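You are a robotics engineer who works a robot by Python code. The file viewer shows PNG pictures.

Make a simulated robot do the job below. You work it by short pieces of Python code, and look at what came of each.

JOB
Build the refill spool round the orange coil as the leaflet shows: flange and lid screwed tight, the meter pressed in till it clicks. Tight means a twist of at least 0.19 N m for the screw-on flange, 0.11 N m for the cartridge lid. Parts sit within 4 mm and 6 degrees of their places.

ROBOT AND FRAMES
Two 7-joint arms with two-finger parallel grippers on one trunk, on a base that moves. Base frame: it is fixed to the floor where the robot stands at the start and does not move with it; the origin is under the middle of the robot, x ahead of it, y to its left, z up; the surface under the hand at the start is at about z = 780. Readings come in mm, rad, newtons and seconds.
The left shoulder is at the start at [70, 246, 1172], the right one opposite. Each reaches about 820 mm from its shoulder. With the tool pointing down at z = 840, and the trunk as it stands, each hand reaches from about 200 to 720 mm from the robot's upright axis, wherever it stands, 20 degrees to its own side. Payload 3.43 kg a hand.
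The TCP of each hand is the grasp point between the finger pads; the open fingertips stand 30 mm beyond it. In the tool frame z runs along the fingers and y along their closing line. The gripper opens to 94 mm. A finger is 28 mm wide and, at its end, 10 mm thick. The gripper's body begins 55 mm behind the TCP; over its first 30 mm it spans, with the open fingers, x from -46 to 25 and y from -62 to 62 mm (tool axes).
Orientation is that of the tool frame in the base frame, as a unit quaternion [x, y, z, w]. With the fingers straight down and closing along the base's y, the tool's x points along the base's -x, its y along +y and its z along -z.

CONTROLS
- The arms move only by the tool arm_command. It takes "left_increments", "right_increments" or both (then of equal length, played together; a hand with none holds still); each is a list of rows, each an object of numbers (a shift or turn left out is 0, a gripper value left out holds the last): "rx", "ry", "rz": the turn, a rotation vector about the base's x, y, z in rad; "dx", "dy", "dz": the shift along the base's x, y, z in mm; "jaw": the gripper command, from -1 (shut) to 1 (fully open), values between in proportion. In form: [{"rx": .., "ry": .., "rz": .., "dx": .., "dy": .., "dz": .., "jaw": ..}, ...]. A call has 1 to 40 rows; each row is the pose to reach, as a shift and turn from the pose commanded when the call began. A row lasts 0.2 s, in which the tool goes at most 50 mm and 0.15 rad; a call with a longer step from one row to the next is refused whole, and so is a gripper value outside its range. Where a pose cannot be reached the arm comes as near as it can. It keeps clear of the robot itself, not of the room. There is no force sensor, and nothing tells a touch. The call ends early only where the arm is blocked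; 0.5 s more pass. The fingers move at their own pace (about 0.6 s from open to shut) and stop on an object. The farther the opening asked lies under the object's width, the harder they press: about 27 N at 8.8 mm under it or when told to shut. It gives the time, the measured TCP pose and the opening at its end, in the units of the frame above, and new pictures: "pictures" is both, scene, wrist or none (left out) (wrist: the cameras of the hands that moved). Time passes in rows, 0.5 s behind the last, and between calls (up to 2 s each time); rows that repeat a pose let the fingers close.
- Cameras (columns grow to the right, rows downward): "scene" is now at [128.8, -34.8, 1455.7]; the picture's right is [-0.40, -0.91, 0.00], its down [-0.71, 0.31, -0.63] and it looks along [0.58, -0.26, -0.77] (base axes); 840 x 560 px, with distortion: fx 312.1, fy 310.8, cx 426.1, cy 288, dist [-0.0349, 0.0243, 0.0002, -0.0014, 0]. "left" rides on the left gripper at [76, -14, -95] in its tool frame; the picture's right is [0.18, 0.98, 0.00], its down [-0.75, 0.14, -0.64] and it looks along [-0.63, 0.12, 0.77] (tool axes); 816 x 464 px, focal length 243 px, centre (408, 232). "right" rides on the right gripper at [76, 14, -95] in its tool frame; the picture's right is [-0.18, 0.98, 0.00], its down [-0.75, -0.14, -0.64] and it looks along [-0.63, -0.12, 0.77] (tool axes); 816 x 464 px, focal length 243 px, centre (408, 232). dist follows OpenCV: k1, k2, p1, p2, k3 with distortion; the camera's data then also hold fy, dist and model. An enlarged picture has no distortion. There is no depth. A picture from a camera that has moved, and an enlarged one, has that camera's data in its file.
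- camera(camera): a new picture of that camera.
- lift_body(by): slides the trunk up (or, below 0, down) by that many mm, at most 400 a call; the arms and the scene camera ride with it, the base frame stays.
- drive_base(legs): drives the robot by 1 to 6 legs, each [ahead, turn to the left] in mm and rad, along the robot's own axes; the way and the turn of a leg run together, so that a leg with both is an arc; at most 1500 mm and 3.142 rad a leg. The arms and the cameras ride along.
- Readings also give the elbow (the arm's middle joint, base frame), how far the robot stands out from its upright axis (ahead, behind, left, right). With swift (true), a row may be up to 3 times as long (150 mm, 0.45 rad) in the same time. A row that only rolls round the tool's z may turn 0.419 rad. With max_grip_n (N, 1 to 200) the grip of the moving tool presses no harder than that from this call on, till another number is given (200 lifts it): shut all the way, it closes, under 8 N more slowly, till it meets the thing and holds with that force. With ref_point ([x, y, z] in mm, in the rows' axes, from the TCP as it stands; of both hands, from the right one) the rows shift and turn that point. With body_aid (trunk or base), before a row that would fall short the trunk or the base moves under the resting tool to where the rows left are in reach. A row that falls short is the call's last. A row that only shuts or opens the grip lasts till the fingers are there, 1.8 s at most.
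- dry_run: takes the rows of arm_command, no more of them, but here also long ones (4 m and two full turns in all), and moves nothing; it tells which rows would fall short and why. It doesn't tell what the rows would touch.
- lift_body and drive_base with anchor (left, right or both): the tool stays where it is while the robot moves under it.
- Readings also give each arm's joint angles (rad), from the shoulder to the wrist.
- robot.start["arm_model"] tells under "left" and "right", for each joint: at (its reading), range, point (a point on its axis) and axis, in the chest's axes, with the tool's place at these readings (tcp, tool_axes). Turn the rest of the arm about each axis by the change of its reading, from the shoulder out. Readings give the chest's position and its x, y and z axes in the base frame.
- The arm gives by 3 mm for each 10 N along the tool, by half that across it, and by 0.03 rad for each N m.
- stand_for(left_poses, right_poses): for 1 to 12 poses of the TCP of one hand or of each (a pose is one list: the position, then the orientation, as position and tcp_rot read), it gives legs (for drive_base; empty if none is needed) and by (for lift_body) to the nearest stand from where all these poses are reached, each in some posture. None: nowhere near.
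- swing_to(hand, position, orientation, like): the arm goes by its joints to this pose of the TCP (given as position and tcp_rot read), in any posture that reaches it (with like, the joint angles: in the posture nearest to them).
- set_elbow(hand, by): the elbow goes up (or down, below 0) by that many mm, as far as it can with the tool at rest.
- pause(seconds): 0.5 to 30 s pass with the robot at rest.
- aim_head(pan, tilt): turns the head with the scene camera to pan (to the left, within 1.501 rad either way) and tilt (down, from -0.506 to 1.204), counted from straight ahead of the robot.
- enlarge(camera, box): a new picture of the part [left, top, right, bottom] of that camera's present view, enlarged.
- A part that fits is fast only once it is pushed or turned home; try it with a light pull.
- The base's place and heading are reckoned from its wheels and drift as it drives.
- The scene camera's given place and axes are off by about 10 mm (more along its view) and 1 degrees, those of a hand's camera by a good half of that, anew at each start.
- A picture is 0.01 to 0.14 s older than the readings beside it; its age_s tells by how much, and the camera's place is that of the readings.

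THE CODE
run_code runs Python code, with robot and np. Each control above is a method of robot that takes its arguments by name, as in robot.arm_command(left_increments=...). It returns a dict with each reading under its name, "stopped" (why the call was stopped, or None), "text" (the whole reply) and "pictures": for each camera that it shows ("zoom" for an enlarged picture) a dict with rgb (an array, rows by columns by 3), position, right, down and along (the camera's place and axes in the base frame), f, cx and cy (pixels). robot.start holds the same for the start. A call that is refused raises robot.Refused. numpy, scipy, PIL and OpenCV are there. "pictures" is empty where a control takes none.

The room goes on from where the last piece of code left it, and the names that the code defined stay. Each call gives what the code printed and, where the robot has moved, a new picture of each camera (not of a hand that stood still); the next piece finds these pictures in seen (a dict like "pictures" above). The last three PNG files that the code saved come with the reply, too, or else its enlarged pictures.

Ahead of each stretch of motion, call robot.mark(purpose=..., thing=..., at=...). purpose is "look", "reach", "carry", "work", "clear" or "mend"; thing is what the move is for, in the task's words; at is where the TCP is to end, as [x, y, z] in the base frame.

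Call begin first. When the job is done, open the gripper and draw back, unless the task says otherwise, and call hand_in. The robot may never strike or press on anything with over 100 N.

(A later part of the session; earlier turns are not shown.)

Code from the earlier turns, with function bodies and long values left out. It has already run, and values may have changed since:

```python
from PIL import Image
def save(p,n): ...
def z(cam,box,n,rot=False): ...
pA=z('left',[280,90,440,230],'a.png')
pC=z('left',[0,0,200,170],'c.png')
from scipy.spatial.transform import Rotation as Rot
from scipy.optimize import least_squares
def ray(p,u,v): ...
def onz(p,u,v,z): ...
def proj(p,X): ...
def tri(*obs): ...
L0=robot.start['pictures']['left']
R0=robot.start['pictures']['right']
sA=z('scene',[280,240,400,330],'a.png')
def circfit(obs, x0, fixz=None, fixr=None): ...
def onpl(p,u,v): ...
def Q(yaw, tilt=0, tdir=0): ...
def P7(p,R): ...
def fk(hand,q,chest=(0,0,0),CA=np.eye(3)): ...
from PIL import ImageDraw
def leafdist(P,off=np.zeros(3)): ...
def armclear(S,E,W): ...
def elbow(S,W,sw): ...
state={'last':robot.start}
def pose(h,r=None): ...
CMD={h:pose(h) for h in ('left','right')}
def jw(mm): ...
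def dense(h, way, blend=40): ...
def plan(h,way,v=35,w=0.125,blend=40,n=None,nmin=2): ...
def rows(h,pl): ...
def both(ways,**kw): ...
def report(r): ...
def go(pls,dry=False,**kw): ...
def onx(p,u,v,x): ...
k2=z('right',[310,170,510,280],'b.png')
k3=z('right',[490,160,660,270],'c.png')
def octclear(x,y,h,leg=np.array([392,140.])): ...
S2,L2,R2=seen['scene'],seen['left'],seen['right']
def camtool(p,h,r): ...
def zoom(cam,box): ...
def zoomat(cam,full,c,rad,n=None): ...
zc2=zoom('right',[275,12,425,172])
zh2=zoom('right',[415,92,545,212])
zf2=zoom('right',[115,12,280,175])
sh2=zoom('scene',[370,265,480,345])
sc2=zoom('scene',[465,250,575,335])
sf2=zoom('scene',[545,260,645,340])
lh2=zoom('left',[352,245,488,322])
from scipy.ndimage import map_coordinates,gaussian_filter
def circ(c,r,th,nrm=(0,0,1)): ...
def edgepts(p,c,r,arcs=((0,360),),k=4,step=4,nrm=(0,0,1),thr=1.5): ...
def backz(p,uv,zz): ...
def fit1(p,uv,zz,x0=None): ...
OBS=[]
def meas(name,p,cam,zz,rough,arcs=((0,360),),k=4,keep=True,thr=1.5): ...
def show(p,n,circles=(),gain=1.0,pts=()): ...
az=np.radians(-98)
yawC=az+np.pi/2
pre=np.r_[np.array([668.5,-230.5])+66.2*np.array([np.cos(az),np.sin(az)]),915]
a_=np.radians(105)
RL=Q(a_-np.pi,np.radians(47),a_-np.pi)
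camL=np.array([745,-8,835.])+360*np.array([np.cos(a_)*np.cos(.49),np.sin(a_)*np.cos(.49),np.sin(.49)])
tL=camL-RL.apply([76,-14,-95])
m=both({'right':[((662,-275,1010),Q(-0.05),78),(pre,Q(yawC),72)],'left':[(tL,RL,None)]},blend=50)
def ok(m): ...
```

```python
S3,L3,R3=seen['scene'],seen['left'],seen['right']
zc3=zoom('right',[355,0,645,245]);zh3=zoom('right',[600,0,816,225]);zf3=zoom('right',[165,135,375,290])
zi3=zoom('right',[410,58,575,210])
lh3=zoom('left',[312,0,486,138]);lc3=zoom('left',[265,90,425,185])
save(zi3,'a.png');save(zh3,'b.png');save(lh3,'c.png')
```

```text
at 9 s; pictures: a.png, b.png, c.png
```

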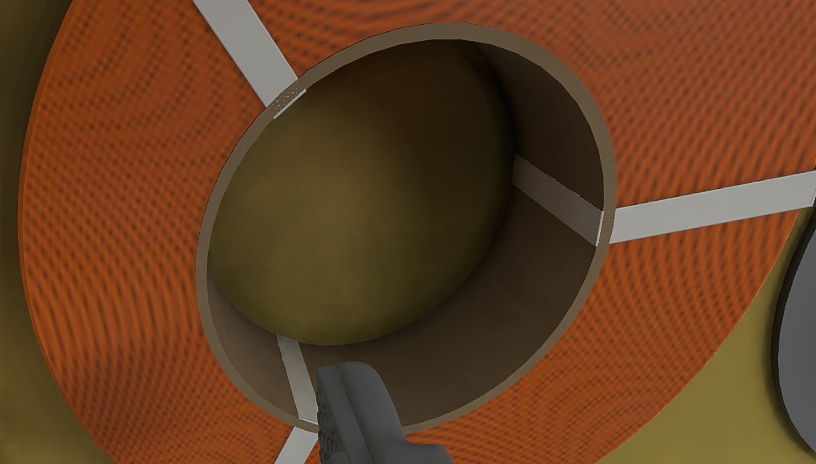

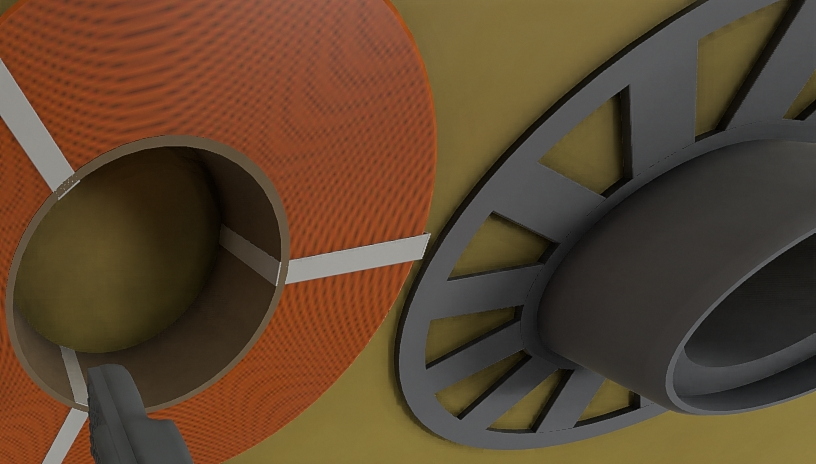

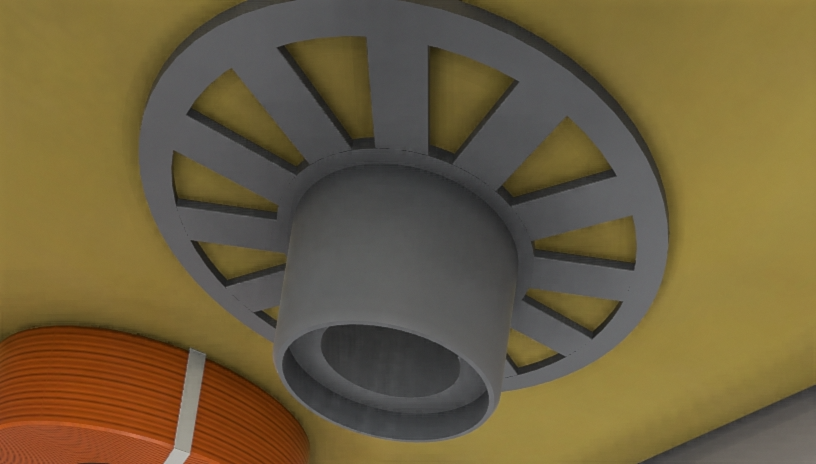

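```python
def search(p,circs,rng=12,zr=(0,),arcs=((0,360),)):
    if '_g' not in p: p['_g']=gaussian_filter(np.asarray(p['rgb'],float),(1.0,1.0,0))
    g=gaussian_filter(p['_g'],(1,1,0));gy,gx=np.gradient(g,axis=(0,1));H,W=g.shape[:2]
    th=np.radians(np.concatenate([np.arange(a,b,6) for a,b in arcs]))
    X=np.concatenate([circ(c,r,th) for c,r in circs]);X2=np.concatenate([circ(c,r,th+1e-3) for c,r in circs])
    t=proj(p,X2)-proj(p,X);t/=np.linalg.norm(t,axis=1)[:,None]
    def sc(d):
        uv=np.round(proj(p,X+d)).astype(int);m=(uv[:,0]>=0)&(uv[:,0]<W)&(uv[:,1]>=0)&(uv[:,1]<H)
        u,v=uv[m].T;e=np.linalg.norm(gx[v,u]*t[m,1:2]-gy[v,u]*t[m,0:1],axis=1);return np.minimum(e,4).sum()
    best=max(((sc(np.array([a,b,c])),(a,b,c)) for a in np.arange(-rng,rng+.1,.75) for b in np.arange(-rng,rng+.1,.75) for c in zr))
    return np.array(best[1],float)
meas('coil_in',zi3,'right',835,[(206,270),(225,178),(330,65),(440,39),(540,65),(603,185),(570,310),(480,395),(250,388)])
meas('coil_core',zi3,'right',835,[(196,270),(215,172),(320,58),(440,23),(550,52),(616,190),(582,315),(485,405),(240,394)])
meas('coil_core',zc2,'right',835,[668.9,-230.9,48])
meas('coil_bot',zi3,'right',780,[(215,285),(260,328),(335,345),(420,318),(480,260),(512,190),(510,110)],arcs=((-70,150),))
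meas('base_out',zh3,'right',783,[(399,355),(420,270),(500,165),(600,70),(700,6),(420,415),(490,447),(580,438),(655,415)])
meas('hub_rim',zh3,'right',834,[(673,382),(690,335),(750,272),(810,234),(700,407),(750,409),(810,396)])
meas('hub_rim',lh3,'left',834,[(282,365),(300,335),(350,324),(420,338),(470,368),(489,402),(470,428),(420,439),(350,425),(298,392)])
meas('base_out',lh3,'left',783,[(140,145),(160,70),(230,15),(520,38),(620,125),(667,235),(640,325),(570,373),(165,240),(230,308)])
meas('hub_rim',zh2,'right',834,[(328,330),(350,263),(440,227),(492,243),(517,287),(350,377),(390,396)])
meas('hub_bore',lh3,'left',822,[(321,345),(340,375),(400,396),(440,391),(460,370)],arcs=((-190,10),))
d=search(zf3,[([706,-464,799],98),([706,-464,799],27)],zr=(-8,-4,0,4));print(d)
meas('fl_out',zf3,'right',799+d[2],[706+d[0],-464+d[1],98],k=8)
meas('fl_in',zf3,'right',799+d[2],[706+d[0],-464+d[1],27])
show(zi3,'a.png',gain=1.5);show(lh3,'b.png',gain=1.5);show(zf3,'c.png',gain=1.5)
```

```text
coil_in right z 835 [ 667.351 -235.753   45.309] n 86 / 87 rms 0.10
coil_core right z 835 [ 667.385 -235.725   48.045] n 83 / 85 rms 0.09
coil_core right z 835 [ 668.938 -230.798   47.901] n 90 / 90 rms 0.13
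coil_bot right z 780 [ 668.181 -235.003   45.892] n 41 / 46 rms 0.19
base_out right z 783 [746.81   -8.038 101.968] n 47 / 51 rms 0.30
hub_rim right z 834 [750.565  -2.663  42.198] n 42 / 42 rms 0.12
hub_rim left z 834 [742.879  -9.24   40.828] n 88 / 90 rms 0.21
base_out left z 783 [741.482  -2.76   99.522] n 64 / 74 rms 0.29
hub_rim right z 834 [749.058  -7.18   40.625] n 75 / 77 rms 0.13
hub_bore left z 822 [742.697  -8.138  27.859] n 50 / 50 rms 0.11
[ 0.   -8.25 -4.  ]
fl_out right z 795.0 [ 706.973 -472.27    98.524] n 75 / 78 rms 0.27
fl_in right z 795.0 [ 706.913 -472.699   26.997] n 78 / 79 rms 0.13
at 9 s; pictures: a.png, b.png, c.png
```

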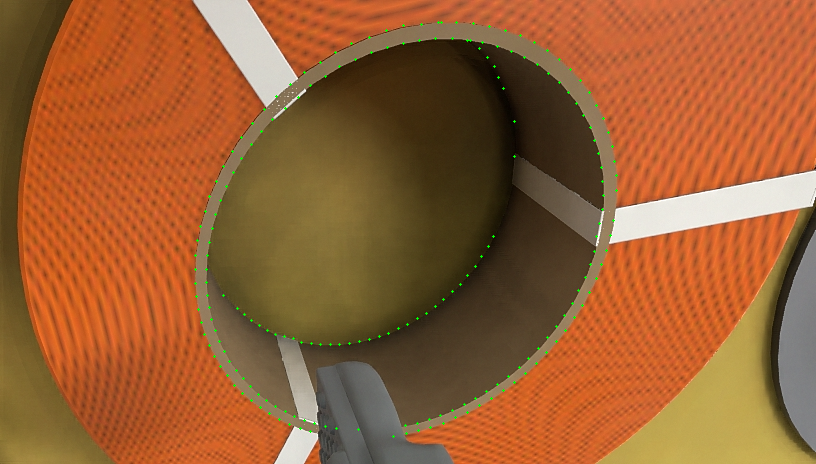

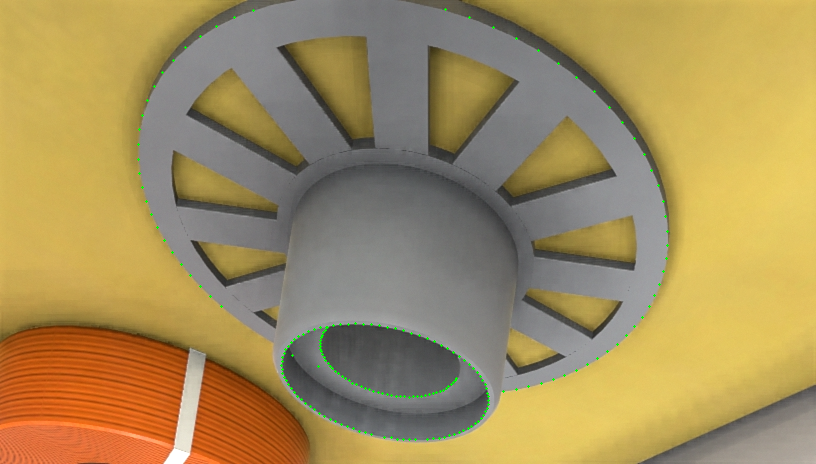

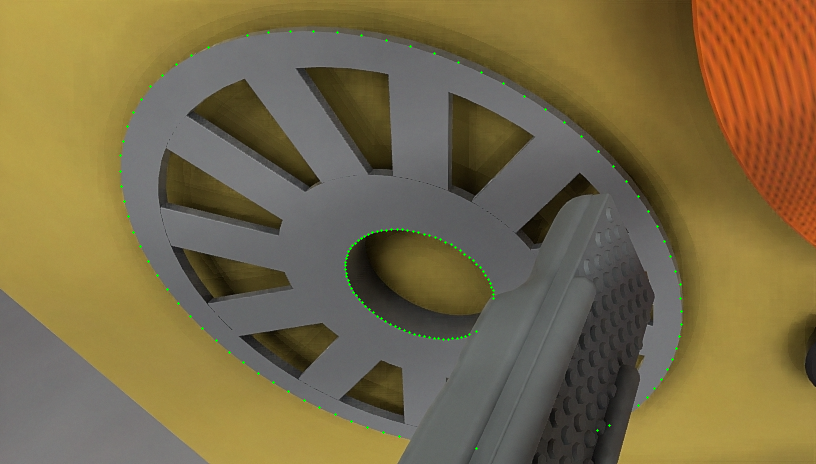

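```python
def auto(p,cam,obj,c0,zr=(0,),rng=14):
    F={'hub':[('hub_rim',834,40.7),('base_out',783,100),('hub_bore',822,27.5)],'coil':[('coil_core',835,48),('coil_in',835,45.2)],'fl':[('fl_out',797,99),('fl_in',797,27.2)]}[obj]
    d=search(p,[([c0[0],c0[1],zz],r) for _,zz,r in F],rng=rng,zr=zr)
    for nm,zz,r in F:
        dd=search(p,[([c0[0]+d[0],c0[1]+d[1],zz+d[2]],r)],rng=1.5)
        meas(nm,p,cam,zz+d[2],[c0[0]+d[0]+dd[0],c0[1]+d[1]+dd[1],r],k=3)
auto(sh2,'scene','hub',(745,-8),zr=(-5,0,5));auto(sc2,'scene','coil',(664,-232),zr=(-5,0,5));auto(sf2,'scene','fl',(700,-468),zr=(-5,0,5))
show(sh2,'a.png',gain=1.4);show(sc2,'b.png',gain=1.4);show(sf2,'c.png',gain=1.4)
```

```text
hub_rim scene z 834.0 [744.165 -10.559  40.236] n 90 / 90 rms 0.24
base_out scene z 783.0 [741.107 -12.553 100.01 ] n 67 / 77 rms 0.22
hub_bore scene z 822.0 [744.163 -10.803  27.347] n 90 / 90 rms 0.16
coil_core scene z 840.0 [ 663.268 -231.356   48.229] n 80 / 88 rms 0.26
coil_in scene z 840.0 [ 663.327 -231.361   45.404] n 86 / 90 rms 0.26
fl_out scene z 802.0 [ 705.893 -471.27    99.619] n 59 / 68 rms 0.35
fl_in scene z 802.0 [ 706.473 -471.992   27.441] n 90 / 90 rms 0.22
at 9 s; pictures: a.png, b.png, c.png
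```

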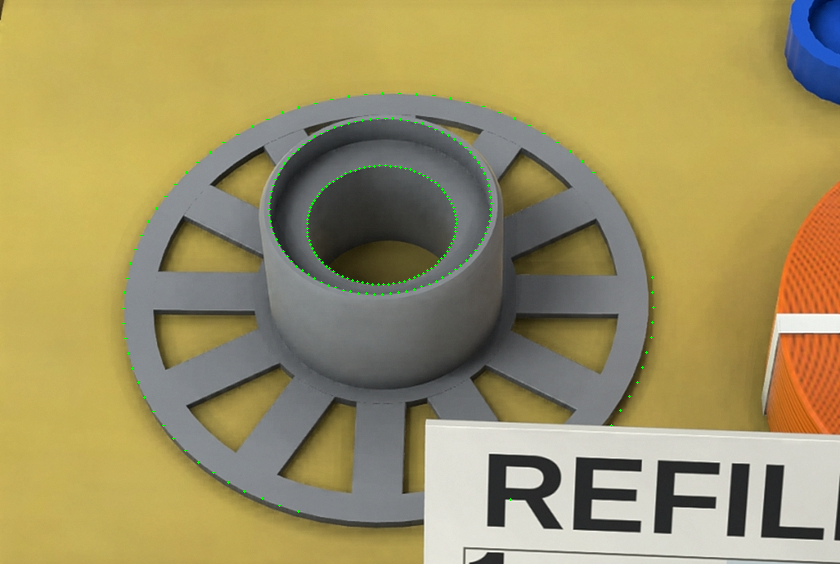

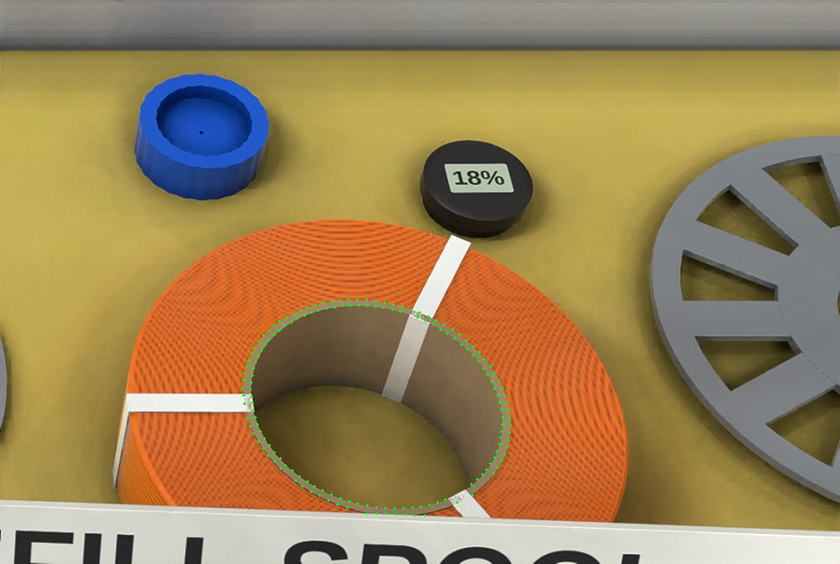

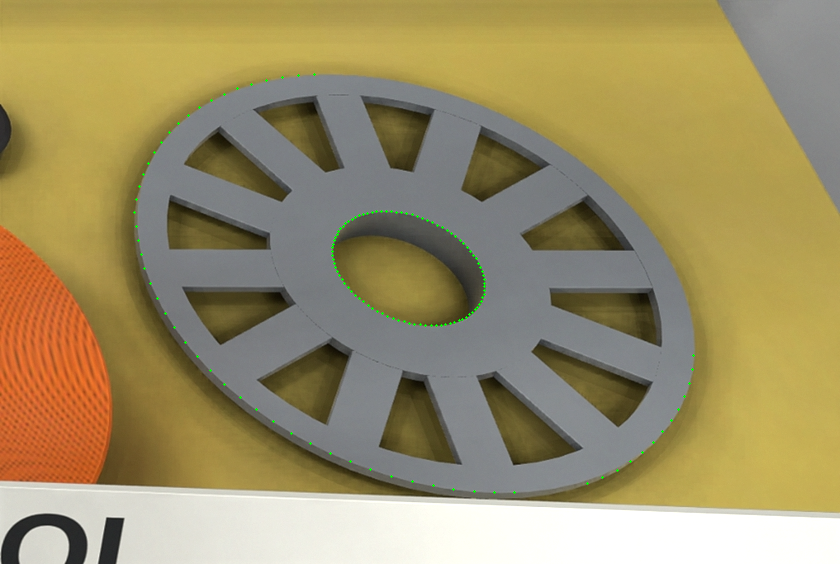

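```python
auto(pA,'left','hub',(737,-12),zr=(-4,0,4),rng=6);auto(pC,'left','coil',(655,-232),zr=(-4,0,4),rng=8);auto(pC,'left','fl',(691,-468),zr=(-4,0,4,8),rng=10)
auto(sA,'scene','hub',(737,-12),zr=(-4,0,4),rng=6)
auto(k2,'right','fl',(695,-468),zr=(-6,-3,0,3),rng=12);auto(k3,'right','hub',(740,-10),zr=(-3,0,3),rng=12)
auto(lh2,'left','hub',(745,-8),zr=(-6,-3,0,3),rng=10)
for p in (pA,pC,sA,k2,k3): p['_pre']=True
f1=zoom('right',[300,165,436,242]);f2=zoom('right',[410,160,546,237])
save(f1,'a.png');save(f2,'b.png');show(lh2,'c.png')
```

```text
hub_rim left z 838.0 [735.239 -10.647  40.263] n 89 / 89 rms 0.07
base_out left z 787.0 [733.173 -10.167  99.054] n 79 / 83 rms 0.16
hub_bore left z 826.0 [735.159 -10.616  27.302] n 90 / 90 rms 0.06
coil_core left z 835.0 [ 653.562 -231.839   48.344] n 90 / 90 rms 0.16
coil_in left z 835.0 [ 653.588 -231.938   45.546] n 74 / 74 rms 0.18
fl_out left z 797.0 [ 689.155 -469.875   98.917] n 57 / 57 rms 0.11
fl_in left z 797.0 [ 688.979 -470.162   27.112] n 90 / 90 rms 0.08
hub_rim scene z 830.0 [741.041 -13.416  40.751] n 64 / 71 rms 0.19
base_out scene z 779.0 [737.411 -15.     99.765] n 54 / 62 rms 0.30
hub_bore scene z 818.0 [741.751 -12.962  27.171] n 71 / 74 rms 0.20
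fl_out right z 797.0 [ 704.14  -473.769   99.255] n 76 / 81 rms 0.31
fl_in right z 797.0 [ 703.986 -473.638   27.082] n 90 / 90 rms 0.12
hub_rim right z 837.0 [751.798  -9.593  40.838] n 85 / 87 rms 0.19
base_out right z 786.0 [749.666 -10.461  99.163] n 30 / 36 rms 0.35
hub_bore right z 825.0 [751.631  -9.642  27.693] n 90 / 90 rms 0.18
hub_rim left z 837.0 [741.013 -12.423  40.485] n 46 / 48 rms 0.11
base_out left z 786.0 [738.969  -7.725  99.301] n 71 / 73 rms 0.19
hub_bore left z 825.0 [740.963 -12.011  27.39 ] n 48 / 58 rms 0.12
at 9 s; pictures: a.png, b.png, c.png
```

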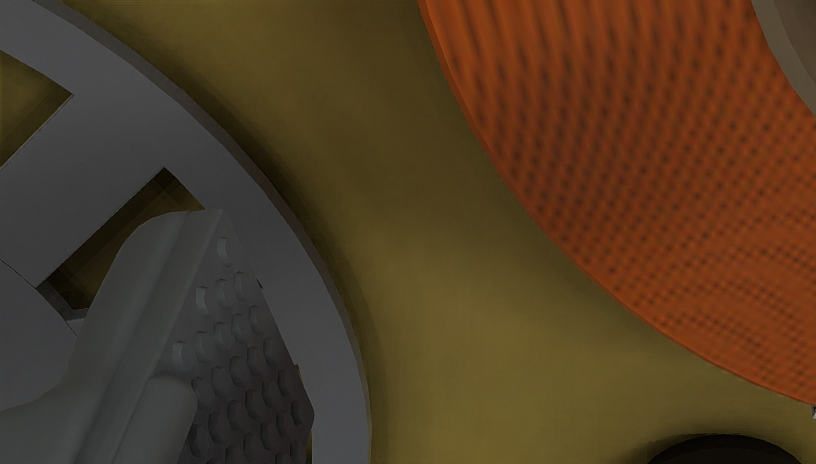

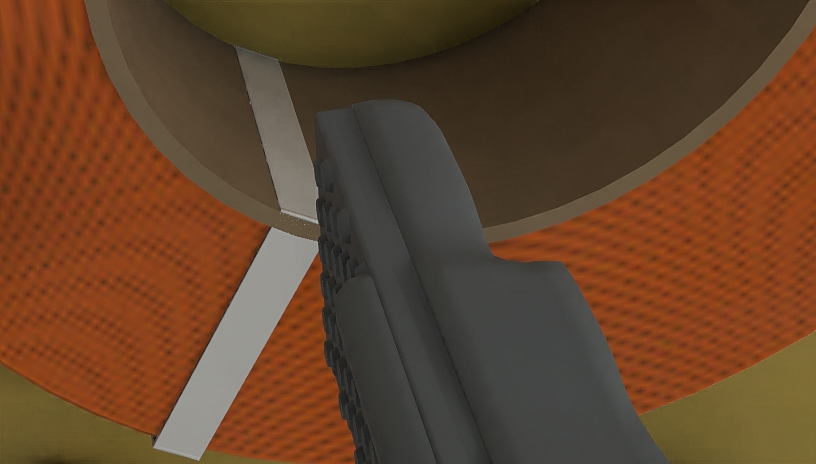

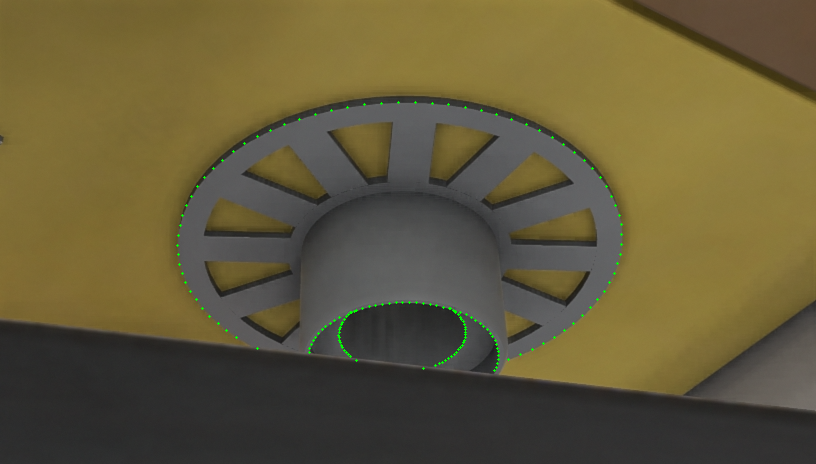

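```python
MOUNT={'right':(np.array([76.4,14.2,-95.4]),Rot.from_matrix(np.array([[-0.1855,-0.7533,-0.6308],[0.9827,-0.1422,-0.119],[0,-0.642,0.7667]])).as_matrix())}
def CM(p): return np.array([p['right'],p['down'],p['along']]).T
def pkey(p): return tuple(np.round(p['position'],1))
FEAT={'hub_rim':('hub',837,40.5),'hub_bore':('hub',825,27.4),'base_out':('hub',785,99.5),'coil_in':('coil',835,45.3),'coil_core':('coil',835,48),'coil_bot':('coil',780,45.3),'fl_out':('fl',797,99.5),'fl_in':('fl',797,27.2)}
OBJ={'hub':[745,-10],'coil':[664,-233],'fl':[700,-470]}
FING=[(f1,(222,209),1,-36),(f1,(314,412),-1,-36),(f2,(316,112),1,36),(k2,(40,140),1,-47),(k2,(108,275),-1,-47),(k2,(705,29),1,47)]
SAMEZ={'coil_core':'coil_in','fl_out':'fl_in'}
CAL={c:np.zeros(6) for c in ('right','left','scene')};NOISE={};PRE=np.zeros(3)
def corr(p,cam,cal=None,noise=None,pre=None):
    cal=CAL[cam] if cal is None else cal
    M=CM(p);o=p['position']+M@cal[:3];M=M@Rot.from_rotvec(cal[3:]).as_matrix()
    if noise is None: noise=NOISE.get(pkey(p),np.zeros(6))
    o=o+noise[:3];M=Rot.from_rotvec(noise[3:]).as_matrix()@M
    if p.get('_pre'):
        pre=PRE if pre is None else pre
        Rz=Rot.from_euler('z',pre[2]).as_matrix();o=Rz@o+[pre[0],pre[1],0];M=Rz@M
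    q=dict(p);q.update(position=o,right=M[:,0],down=M[:,1],along=M[:,2]);return q
def bundle(verbose=True):
    global PRE
    obs=[o for o in OBS if o[0] in FEAT and len(o[3])>8]
    keys=sorted({pkey(o[1]) for o in obs});feats=sorted({o[0] for o in obs});objs=sorted({FEAT[f][0] for f in feats})
    x0=np.r_[np.concatenate([CAL[c] for c in CAL]),PRE,12,0,np.concatenate([OBJ[o] for o in objs]),np.concatenate([FEAT[f][1:] for f in feats]),np.concatenate([NOISE.get(k,np.zeros(6)) for k in keys])].astype(float)
    def un(x):
        cal={c:x[6*i:6*i+6] for i,c in enumerate(CAL)};pre=x[18:21];fa=x[21:23];i=23
        ob={o:x[i+2*j:i+2*j+2] for j,o in enumerate(objs)};i+=2*len(objs)
        ft={f:x[i+2*j:i+2*j+2] for j,f in enumerate(feats)};i+=2*len(feats)
        no={k:x[i+6*j:i+6*j+6] for j,k in enumerate(keys)};return cal,pre,fa,ob,ft,no
    def f(x,rep=False):
        cal,pre,fa,ob,ft,no=un(x);out=[]
        for nm,p,cam,uv in obs:
            q=corr(p,cam,cal[cam],no[pkey(p)],pre);zz,r=ft[nm];c=ob[FEAT[nm][0]]
            if nm in SAMEZ and SAMEZ[nm] in ft: zz=ft[SAMEZ[nm]][0]
            e=np.linalg.norm(backz(q,uv,zz)[:,:2]-c,axis=1)-r;sg=0.15
            if nm.endswith('_out'):
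                e2=np.linalg.norm(backz(q,uv,zz-4)[:,:2]-c,axis=1)-r;e=np.where(np.abs(e2)<np.abs(e),e2,e);sg=0.4
            if nm.endswith('_bot'): sg=0.4
            if rep and np.sqrt(np.mean(e**2))>0.35: print('  res',nm,cam,pkey(p),round(float(np.sqrt(np.mean(e**2))),2))
            out.append(e/sg/np.sqrt(max(len(e),20)/10))
        for p,uv,sx,y in FING:
            t,M=MOUNT['right'];o=t+M@cal['right'][:3];M=M@Rot.from_rotvec(cal['right'][3:]).as_matrix()
            c=M.T@(np.array([sx*fa[0],y+np.sign(y)*fa[1],30])-o);e=(c[:2]/c[2]-(np.array(uv)-[p['cx'],p['cy']])/p['f'])*c[2]
            if rep: print('  finger',e)
            out.append(e/0.35)
        out.append([(fa[0]-12)/3,fa[1]/0.7])
        for c in cal: out.append(cal[c]/(np.array([7,7,12,.012,.012,.012])*(1 if c=='scene' else .55)))
        out.append(pre/[8,8,.01])
        for k in no: out.append(no[k]/[.6,.6,.6,.0015,.0015,.0015])
        for f_ in ft: out.append((ft[f_]-FEAT[f_][1:])/30)
        return np.concatenate(out)
    s=least_squares(f,x0,loss='soft_l1',f_scale=1.5,x_scale='jac',max_nfev=40)
    cal,pre,fa,ob,ft,no=un(s.x);CAL.update(cal);NOISE.update(no);PRE=pre
    cov=np.linalg.pinv(s.jac.T@s.jac);sd=un(np.sqrt(np.diag(cov)))
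    for o in ob: OBJ[o]=ob[o]
    for f_ in ft: FEAT[f_]=(FEAT[f_][0],(ft[SAMEZ[f_]] if f_ in SAMEZ and SAMEZ[f_] in ft else ft[f_])[0],ft[f_][1])
    if verbose:
        f(s.x,True)
        for c in cal: print(c,cal[c][:3],cal[c][3:]*1000,'sd',sd[0][c][:3],sd[0][c][3:]*1000)
        print('pre',pre,'finger',fa)
        for o in ob: print(o,ob[o],'sd',sd[3][o])
        for f_ in ft: print(f_,np.array(FEAT[f_][1:]),'sd',sd[4][f_])
        print('noise max',np.abs(np.array(list(no.values()))).max(0)*[1,1,1,1e3,1e3,1e3])
bundle()
```

```text
res coil_bot right (np.float64(575.9), np.float64(-158.8), np.float64(1214.9)) 0.52
  res base_out scene (np.float64(255.8), np.float64(23.9), np.float64(1455.5)) 0.79
  res hub_rim scene (np.float64(128.8), np.float64(-34.8), np.float64(1455.7)) 0.77
  res base_out right (np.float64(378.1), np.float64(-306.1), np.float64(1215.9)) 0.9
  finger [ 0.085 -0.183]
  finger [-0.133 -0.052]
  finger [-0.042  0.152]
  finger [ 0.03  -0.149]
  finger [0.026 0.097]
  finger [-0.042  0.127]
right [ 4.799 -6.14  -2.699] [ 2.892 -7.712 -4.416] sd [0.282 0.262 1.046] [1.145 1.541 1.565]
left [-3.198 -2.215  5.658] [-3.2    2.216 -6.256] sd [0.824 0.847 0.931] [1.125 1.547 1.344]
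scene [ 6.391 -1.232  0.78 ] [-4.405 -9.463 14.569] sd [1.337 1.003 1.348] [1.401 1.959 2.169]
pre [ 2.075 -1.981  0.007] finger [13.5    1.013]
coil [ 662.288 -230.437] sd [0.708 0.554]
fl [ 701.332 -468.767] sd [1.003 0.811]
hub [739.334  -8.862] sd [0.725 0.549]
base_out [782.921  99.031] sd [1.025 0.154]
coil_bot [777.371  46.108] sd [1.265 0.298]
coil_core [831.958  48.185] sd [30.     0.079]
coil_in [831.958  45.397] sd [0.983 0.075]
fl_in [793.267  27.153] sd [1.05  0.052]
fl_out [793.267  99.195] sd [30.     0.184]
hub_bore [825.012  27.081] sd [0.987 0.045]
hub_rim [837.     39.939] sd [0.978 0.063]
noise max [0.962 0.889 0.519 1.615 0.872 1.289]
at 9 s; pictures: none, as the robot has not moved
```

```python
g=np.r_[OBJ['coil']+66.2*np.array([np.cos(az),np.sin(az)]),844]-[0.7,1.0,0]
pl=plan('right',[(g+[0,0,35],Q(yawC),None),(g,Q(yawC),None)],v=22)
pl.append((g,Q(yawC),-1.0))
robot.mark(purpose='reach',thing='orange coil',at=[float(x) for x in g])
r=go({'right':pl})
```

```text
t 11.5 stopped None chest [123.2, 19.0, 1170.4] base [127.4, 17.9, 0.308]
left [708.6 185.1 995.9] err [ 0.891 -0.163  0.682] [-0.001 -0.002  0.004] open 94.0 q [1.737, 0.323, 1.131, 1.122, -0.15, -1.045, -1.012] elbow [363.2, 423.9, 1205.5] clear 331
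right [ 653.4 -298.6  844.9] err [ 1.025 -1.607  0.9  ] [ 0.002 -0.    -0.   ] open 47.5 q [2.251, 0.251, -0.478, 1.852, 0.663, -0.522, -0.396] elbow [511.5, -206.0, 1323.9] clear 111
at 12 s; pictures: scene, right
```

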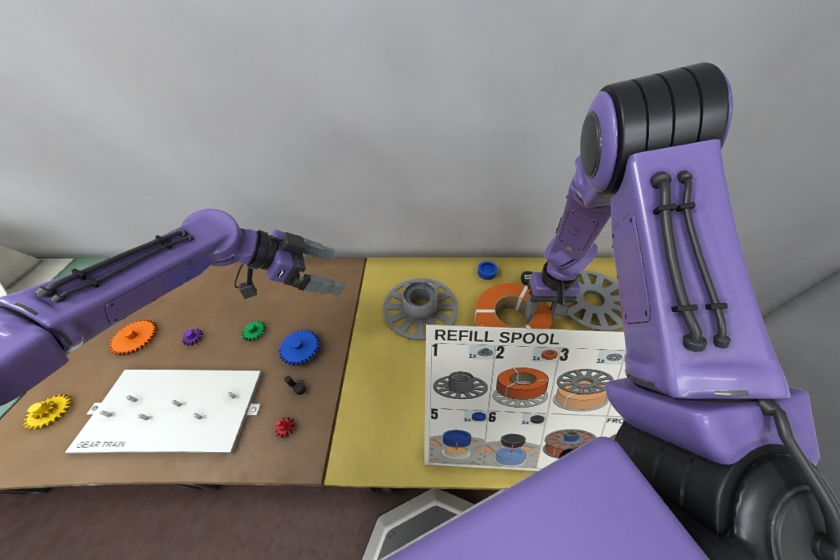

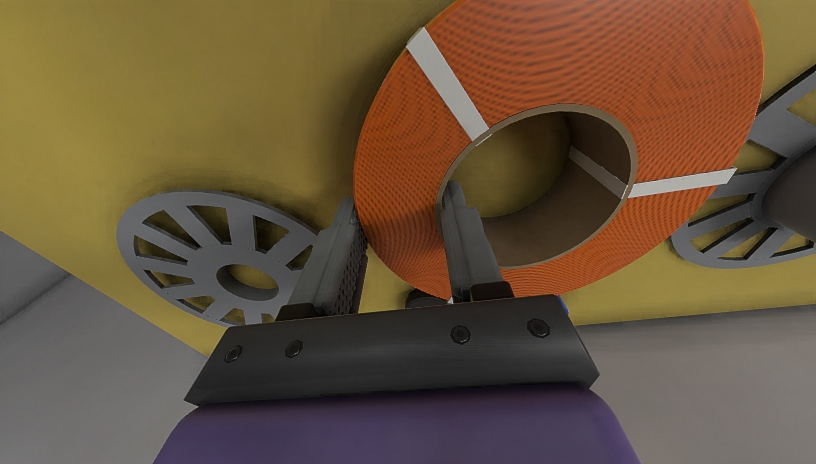

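```python
R4=seen['right']
zi4=zoom('right',[430,95,645,275]);zf4=zoom('right',[110,183,330,330])
def cmeas(nm,p,cam,c,zz,r,rng=3,keep=False,arcs=((0,360),),k=3):
    q=corr(p,cam);d=search(q,[([c[0],c[1],zz],r)],rng=rng,arcs=arcs) if rng else np.zeros(3)
    q['_ov']=p.setdefault('_ov',[])
    x=meas(nm,q,cam,zz,[c[0]+d[0],c[1]+d[1],r],k=k,keep=False,arcs=arcs)
    if keep:
        OBS[:]=[o for o in OBS if not(o[0]==nm and o[1] is p)];OBS.append((nm,p,cam,p['_ov'][-1]))
    return x
cmeas('coil_in',zi4,'right',OBJ['coil'],832,45.4);cmeas('coil_core',zi4,'right',OBJ['coil'],832,48.2)
cmeas('fl_in',zf4,'right',OBJ['fl'],793.3,27.15,keep=True)
show(zi4,'a.png',gain=1.4)
p0=CMD['right'][0]
robot.mark(purpose='carry',thing='orange coil',at=[float(x) for x in p0+[0,0,78]])
r=go({'right':plan('right',[(p0+[0,0,78],Q(yawC),None)],v=14)})
```

```text
coil_in right z 832 [ 661.654 -231.178   45.349] n 71 / 78 rms 0.08
coil_core right z 832 [ 661.691 -231.193   48.098] n 77 / 78 rms 0.07
fl_in right z 793.3 [ 700.959 -469.396   27.227] n 90 / 90 rms 0.07
t 13.5 stopped None chest [123.5, 19.0, 1170.3] base [127.4, 17.9, 0.308]
left [708.7 185.1 995.8] err [ 0.991 -0.163  0.582] [-0.    -0.002  0.007] open 94.0 q [1.737, 0.321, 1.131, 1.122, -0.15, -1.045, -1.012] elbow [363.2, 423.9, 1205.5] clear 330
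right [ 652.7 -295.8  921.2] err [ 0.325  1.193 -0.8  ] [0.    0.002 0.002] open 0.0 q [2.442, 0.124, -0.574, 1.937, 0.682, -0.696, -0.321] elbow [471.3, -180.9, 1372.7] clear 142
at 14 s; pictures: scene, right, a.png
```

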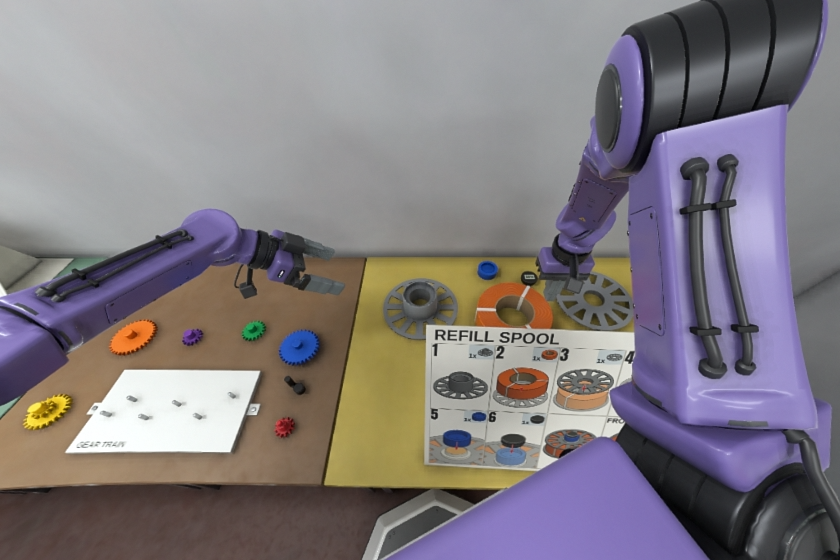

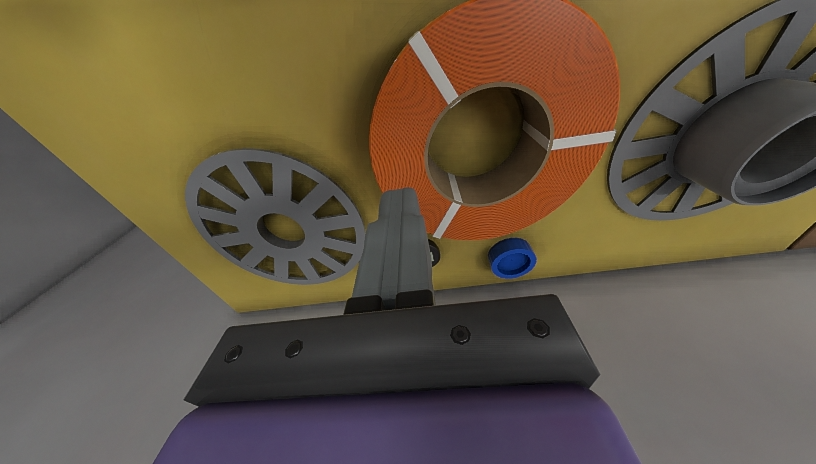

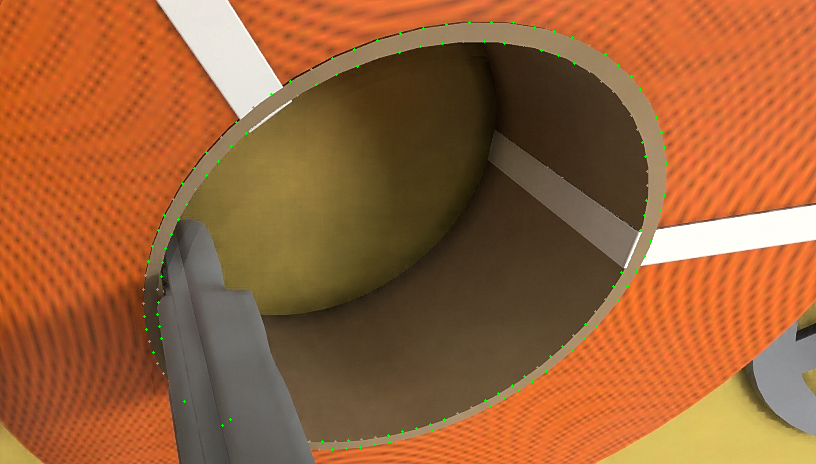

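```python
R5=seen['right']
zi5=zoom('right',[418,78,562,212]);zf5=zoom('right',[178,142,372,290]);zh5=zoom('right',[600,0,816,225]);zl5=zoom('right',[420,220,556,297])
cmeas('coil_in',zi5,'right',OBJ['coil'],832,45.4,rng=8);cmeas('coil_core',zi5,'right',OBJ['coil'],832,48.2,rng=8)
cmeas('fl_in',zf5,'right',OBJ['fl'],793.3,27.15,keep=True)
cmeas('hub_rim',zh5,'right',OBJ['hub'],837,39.9,keep=True)
show(zi5,'a.png',gain=1.4)
f3=zoom('right',[325,175,461,252]);show(f3,'b.png',gain=2)
f4=zoom('right',[300,170,520,320]);show(f4,'c.png',gain=2)
```

```text
coil_in right z 832 [ 664.052 -233.487   45.228] n 89 / 90 rms 0.09
coil_core right z 832 [ 664.089 -233.455   47.945] n 90 / 90 rms 0.06
fl_in right z 793.3 [ 701.423 -468.477   27.062] n 90 / 90 rms 0.05
hub_rim right z 837 [740.672 -12.684  39.392] n 40 / 46 rms 0.48
at 14 s; pictures: a.png, b.png, c.png
```

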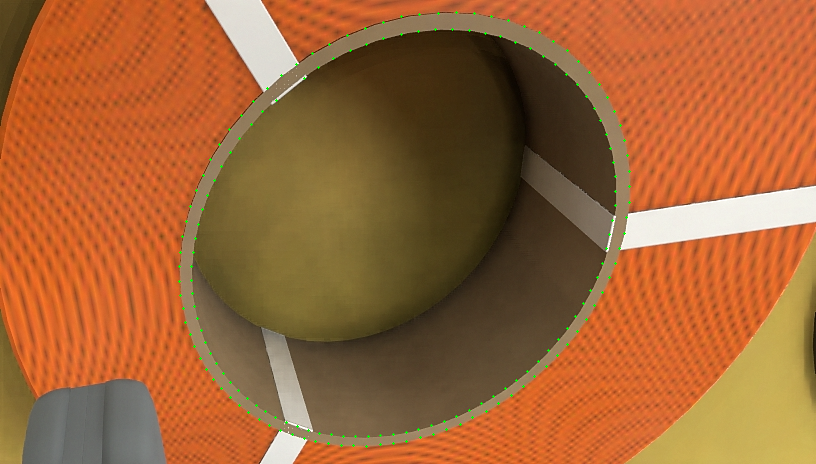

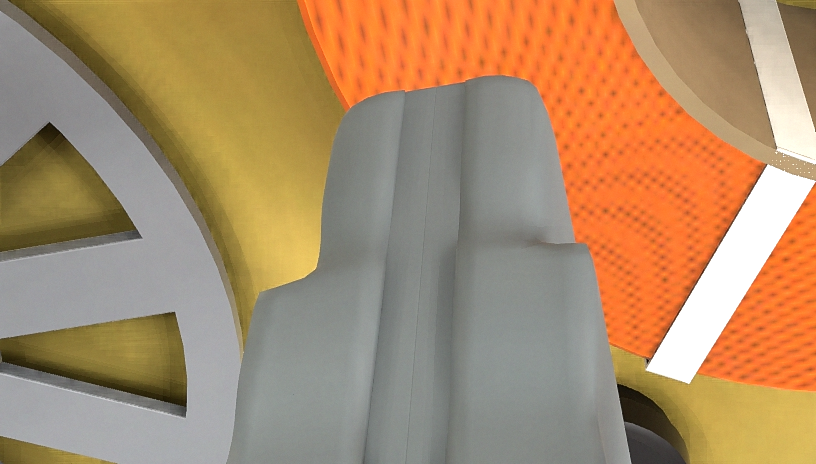

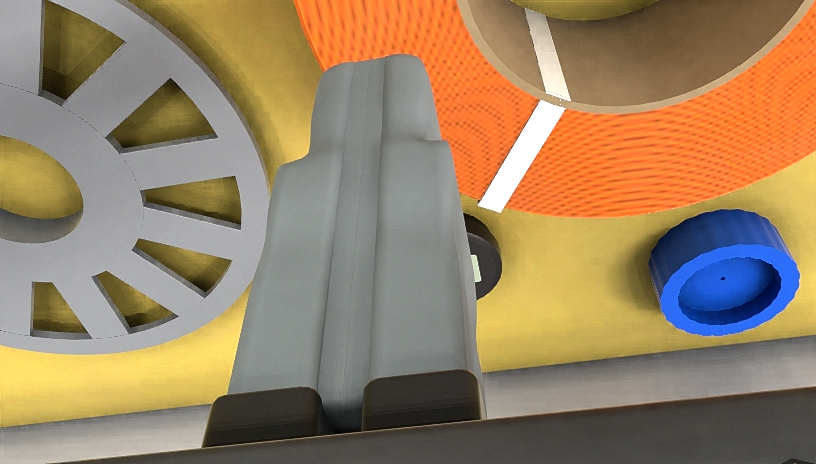

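```python
OBS[:]=[o for o in OBS if not(o[1] is zh5)]
def toolcam(p,cam='right'):
    t,M=MOUNT[cam];o=t+M@CAL[cam][:3];M=M@Rot.from_rotvec(CAL[cam][3:]).as_matrix()
    q=dict(p);q.update(position=o,right=M[:,0],down=M[:,1],along=M[:,2]);return q
q=toolcam(f3)
for uv in [(405,92),(465,82),(350,108),(333,150),(322,215),(317,268),(260,293),(232,450),(530,82),(548,125),(575,242),(590,246),(626,425)]:
    print(uv,onx(q,*uv,13),onx(q,*uv,10))
q=toolcam(f4)
for uv in [(229,393),(478,330)]: print(uv,onx(q,*uv,13),onx(q,*uv,10))
```

```text
(405, 92) [13.    -3.305 31.031] [10.    -4.326 36.459]
(465, 82) [13.     2.651 31.06 ] [10.    1.89 36.49]
(350, 108) [13.    -8.7   29.674] [10.    -9.956 35.043]
(333, 150) [13.    -9.683 22.386] [ 10.    -10.982  27.438]
(322, 215) [13.    -9.632 11.784] [ 10.    -10.928  16.374]
(317, 268) [13.    -9.242  3.951] [ 10.    -10.521   8.199]
(260, 293) [ 13.    -13.865   1.623] [ 10.    -15.346   5.77 ]
(232, 450) [ 13.    -13.371 -17.111] [ 10.   -14.83 -13.78]
(530, 82) [13.     9.017 29.022] [10.     8.533 34.362]
(548, 125) [13.    10.605 20.755] [10.    10.19  25.736]
(575, 242) [13.    12.481  2.209] [10.    12.149  6.381]
(590, 246) [13.    13.67   1.365] [10.    13.389  5.5  ]
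(626, 425) [ 13.     15.314 -19.956] [ 10.     15.105 -16.749]
(229, 393) [ 13.    -13.924 -41.417] [ 10.    -15.407 -39.146]
(478, 330) [ 13.     15.541 -36.371] [ 10.     15.342 -33.88 ]
at 14 s; pictures: none, as the robot has not moved
```

```python
OBS[:]=[o for o in OBS]
cc=np.array([664.0,-233.6]);yawC=0.38
g=np.r_[cc,842]-[0.6,0.6,0]
pl=plan('right',[(g+[0,0,50],Q(yawC),52),(g,Q(yawC),52)],v=25,blend=25)
pl.append((g,Q(yawC),1.0))
m={'right':pl}
if ok(m):
    robot.mark(purpose='mend',thing='orange coil',at=[float(x) for x in g])
    r=go(m)
```

```text
t 20.4 stopped None chest [121.3, 18.8, 1170.8] base [127.4, 17.9, 0.308]
left [707.1 185.9 996.2] err [-0.609  0.637  0.982] [-0.002 -0.004  0.004] open 94.0 q [1.737, 0.323, 1.131, 1.122, -0.15, -1.045, -1.012] elbow [363.2, 423.9, 1205.5] clear 330
right [ 663.9 -233.4  846.4] err [0.5 0.8 4.4] [ 0.004 -0.009  0.002] open 66.1 q [2.26, 0.185, -0.342, 1.855, 0.503, -0.489, -0.654] elbow [508.5, -186.4, 1329.8] clear 109
at 21 s; pictures: scene, right
```

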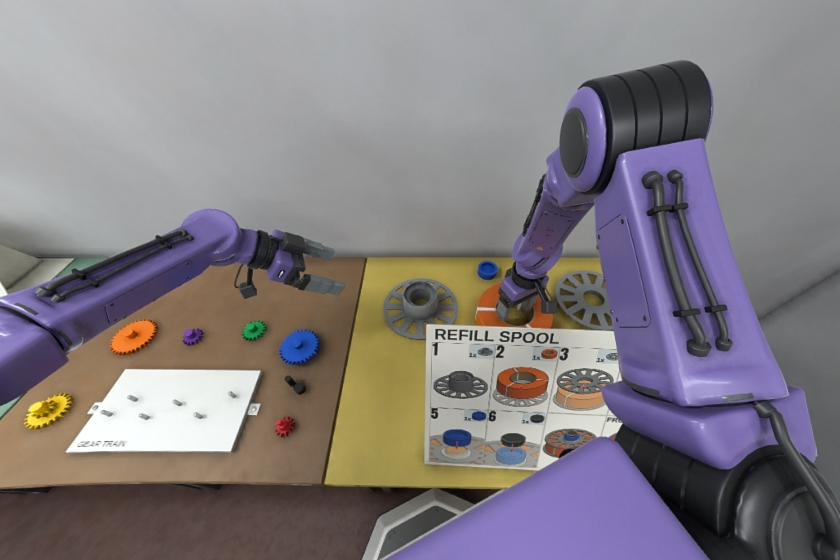

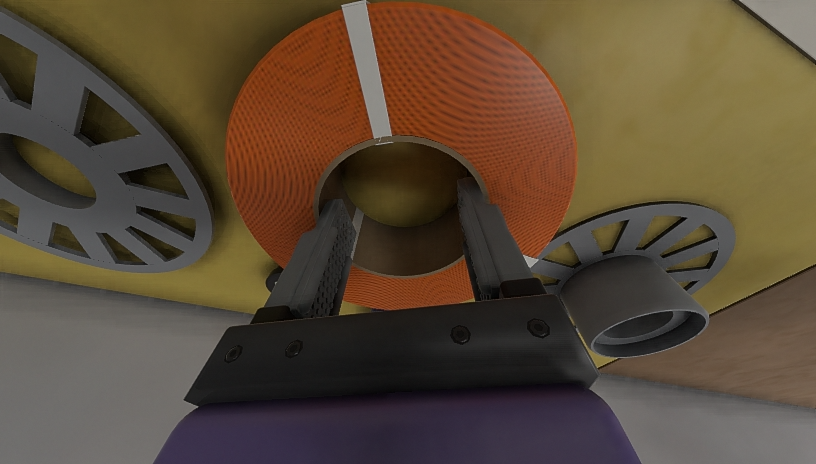

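```python
R6=seen['right']
zi6=zoom('right',[305,125,505,285]);zh6=zoom('right',[525,195,742,365])
cmeas('coil_in',zi6,'right',cc,832,45.3,rng=4);cmeas('coil_core',zi6,'right',cc,832,48.1,rng=4)
cmeas('hub_rim',zh6,'right',OBJ['hub'],837,39.9,rng=2,keep=True);cmeas('base_out',zh6,'right',OBJ['hub'],782.9,99.1,rng=2,arcs=((60,200),),keep=True)
show(zi6,'a.png',gain=1.6);show(zh6,'b.png',gain=1.6)
p0=CMD['right'][0]
robot.mark(purpose='carry',thing='orange coil',at=[float(x) for x in p0+[0,0,22]])
r=go({'right':plan('right',[(p0+[0,0,22],Q(yawC),None)],v=7)})
```

```text
coil_in right z 832 [ 663.946 -233.228   45.826] n 66 / 72 rms 0.08
coil_core right z 832 [ 663.939 -233.155   48.583] n 68 / 73 rms 0.07
hub_rim right z 837 [739.9    -6.164  40.37 ] n 88 / 88 rms 0.06
base_out right z 782.9 [739.649  -7.17  100.03 ] n 28 / 29 rms 0.15
t 24.6 stopped None chest [124.9, 18.6, 1172.6] base [127.4, 17.9, 0.308]
left [710.8 183.6 995.6] err [ 3.091 -1.663  0.382] [-0.    -0.002  0.007] open 94.0 q [1.735, 0.321, 1.131, 1.122, -0.15, -1.045, -1.014] elbow [362.5, 422.5, 1206.0] clear 330
right [ 664.7 -232.7  859.6] err [ 1.3  1.5 -4.4] [-0.002 -0.     0.002] open 66.4 q [2.297, 0.148, -0.363, 1.881, 0.536, -0.52, -0.656] elbow [501.2, -172.6, 1341.6] clear 116
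at 25 s; pictures: scene, right, a.png, b.png
```

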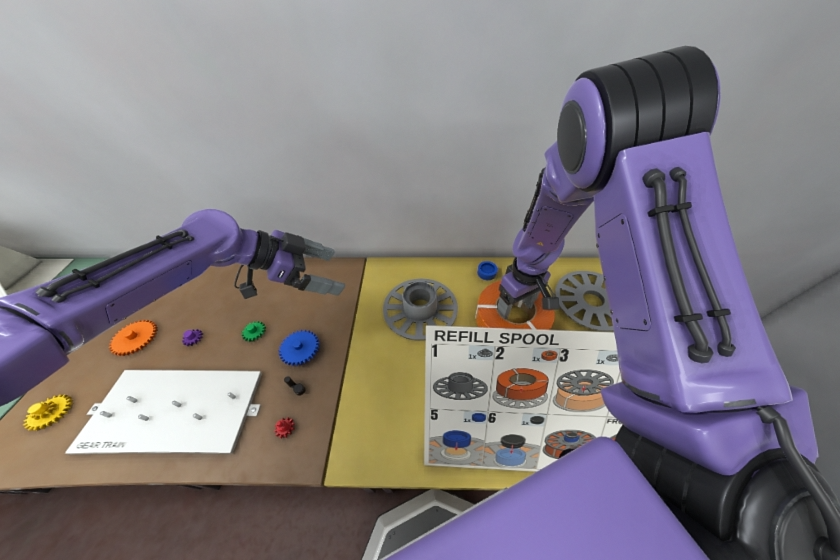

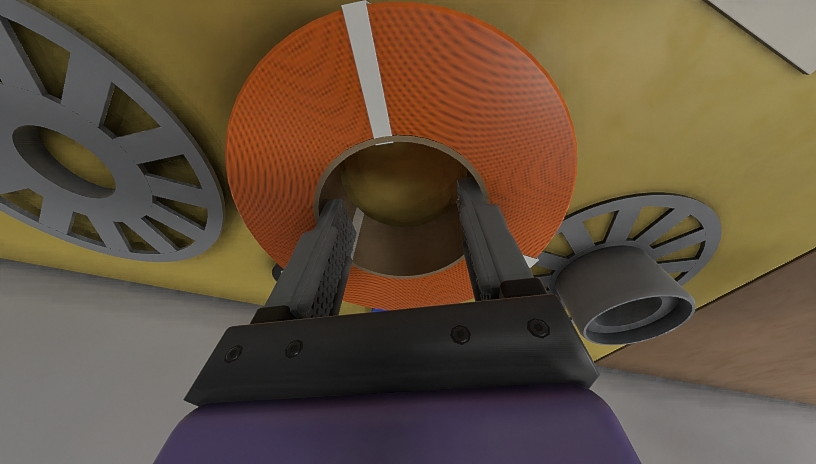

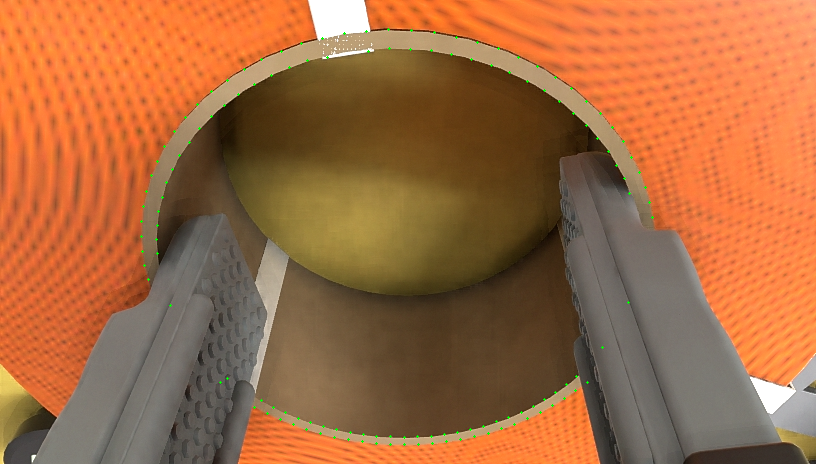

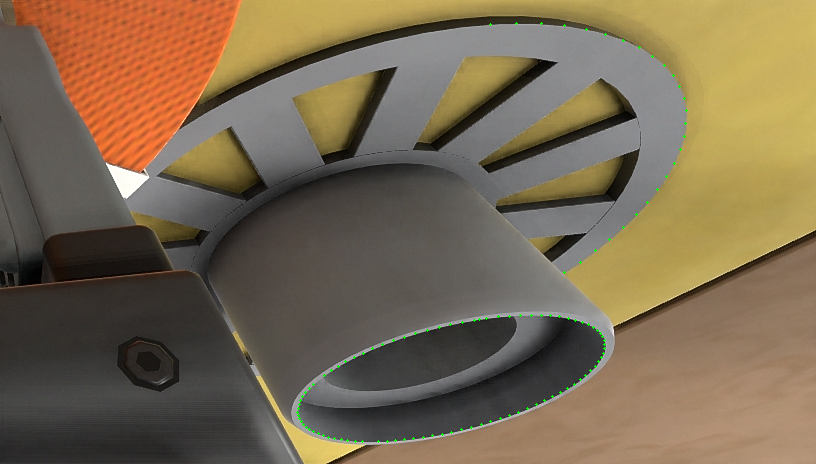

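```python
def fit3d(q,sets,x0,tilt=True):
    # sets: [(uv,r,dz)], concentric circles; returns centre, normal
    def f(x):
        n=np.array([x[3],x[4],1.]) if tilt else np.array([0,0,1.]);n/=np.linalg.norm(n);out=[]
        for uv,r,dz in sets:
            d=np.array(q['along'])+np.outer((uv[:,0]-q['cx'])/q['f'],q['right'])+np.outer((uv[:,1]-q['cy'])/q['f'],q['down'])
            c=x[:3]+n*dz;P=q['position']+d*(((c-q['position'])@n)/(d@n))[:,None];out.append(np.linalg.norm(P-c,axis=1)-r)
        return np.concatenate(out)
    s=least_squares(f,np.r_[x0,0,0],loss='cauchy',f_scale=0.15);return s.x,round(float(np.median(np.abs(s.fun))),3)
def track(q,c,feats,nrm=(0,0,1),tilt=True,k=4,it=3):
    x=np.r_[c,nrm[0]/nrm[2],nrm[1]/nrm[2]].astype(float)
    for i in range(it):
        n=np.array([x[3],x[4],1.]);n/=np.linalg.norm(n)
        sets=[(edgepts(q,x[:3]+n*dz,r,arcs,k=k if i==0 else 3,nrm=n),r,dz) for r,dz,arcs in feats]
        sets=[s for s in sets if len(s[0])>3]
        x,e=fit3d(q,sets,x[:3],tilt)
    q['_ov']=[s[0] for s in sets];return x,e
ALL=((0,360),)
zi7=zoom('right',[305,125,505,285]);zh7=zoom('right',[525,185,742,355])
cmeas('hub_rim',zh7,'right',OBJ['hub'],837,39.9,rng=3,keep=True)
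for p in (zi6,zi7):
    q=toolcam(p);d=search(q,[([0,0,14],45.35),([0,0,14],48.1)],rng=2.25,zr=(-2,-1,0,1))
    print('coil in tool',track(q,np.array([0,0,14])+d,[(45.35,0,ALL),(48.1,0,ALL)]))
p0=CMD['right'][0]
tg=np.r_[OBJ['hub']-[1.3,1.5],922]
m={'right':plan('right',[(np.r_[p0[:2]+[4,12],928],Q(yawC),None),(tg,Q(yawC),None)],v=22,blend=30)}
if ok(m):
    robot.mark(purpose='carry',thing='orange coil',at=[float(x) for x in tg])
    r=go(m)
```

```text
hub_rim right z 837 [739.533  -8.008  40.031] n 88 / 89 rms 0.08
coil in tool (array([ 1.038,  0.202, 13.891,  0.009, -0.001]), 0.04)
coil in tool (array([ 1.005,  0.185, 13.999,  0.004, -0.001]), 0.04)
t 31.7 stopped None chest [125.0, 19.1, 1172.2] base [127.4, 17.9, 0.308]
left [711.1 185.4 994.1] err [ 3.391  0.137 -1.118] [-0.    -0.002  0.007] open 94.0 q [1.735, 0.321, 1.131, 1.122, -0.15, -1.045, -1.014] elbow [363.4, 424.0, 1204.7] clear 331
right [739.9  -9.7 919. ] err [ 1.866  0.662 -3.   ] [-0.002  0.002  0.   ] open 66.4 q [2.213, -0.206, -0.124, 1.422, 0.557, -0.955, 0.061] elbow [482.9, -67.3, 1319.1] clear 144
at 32 s; pictures: scene, right, 086_zoom.png, 087_zoom.png
```

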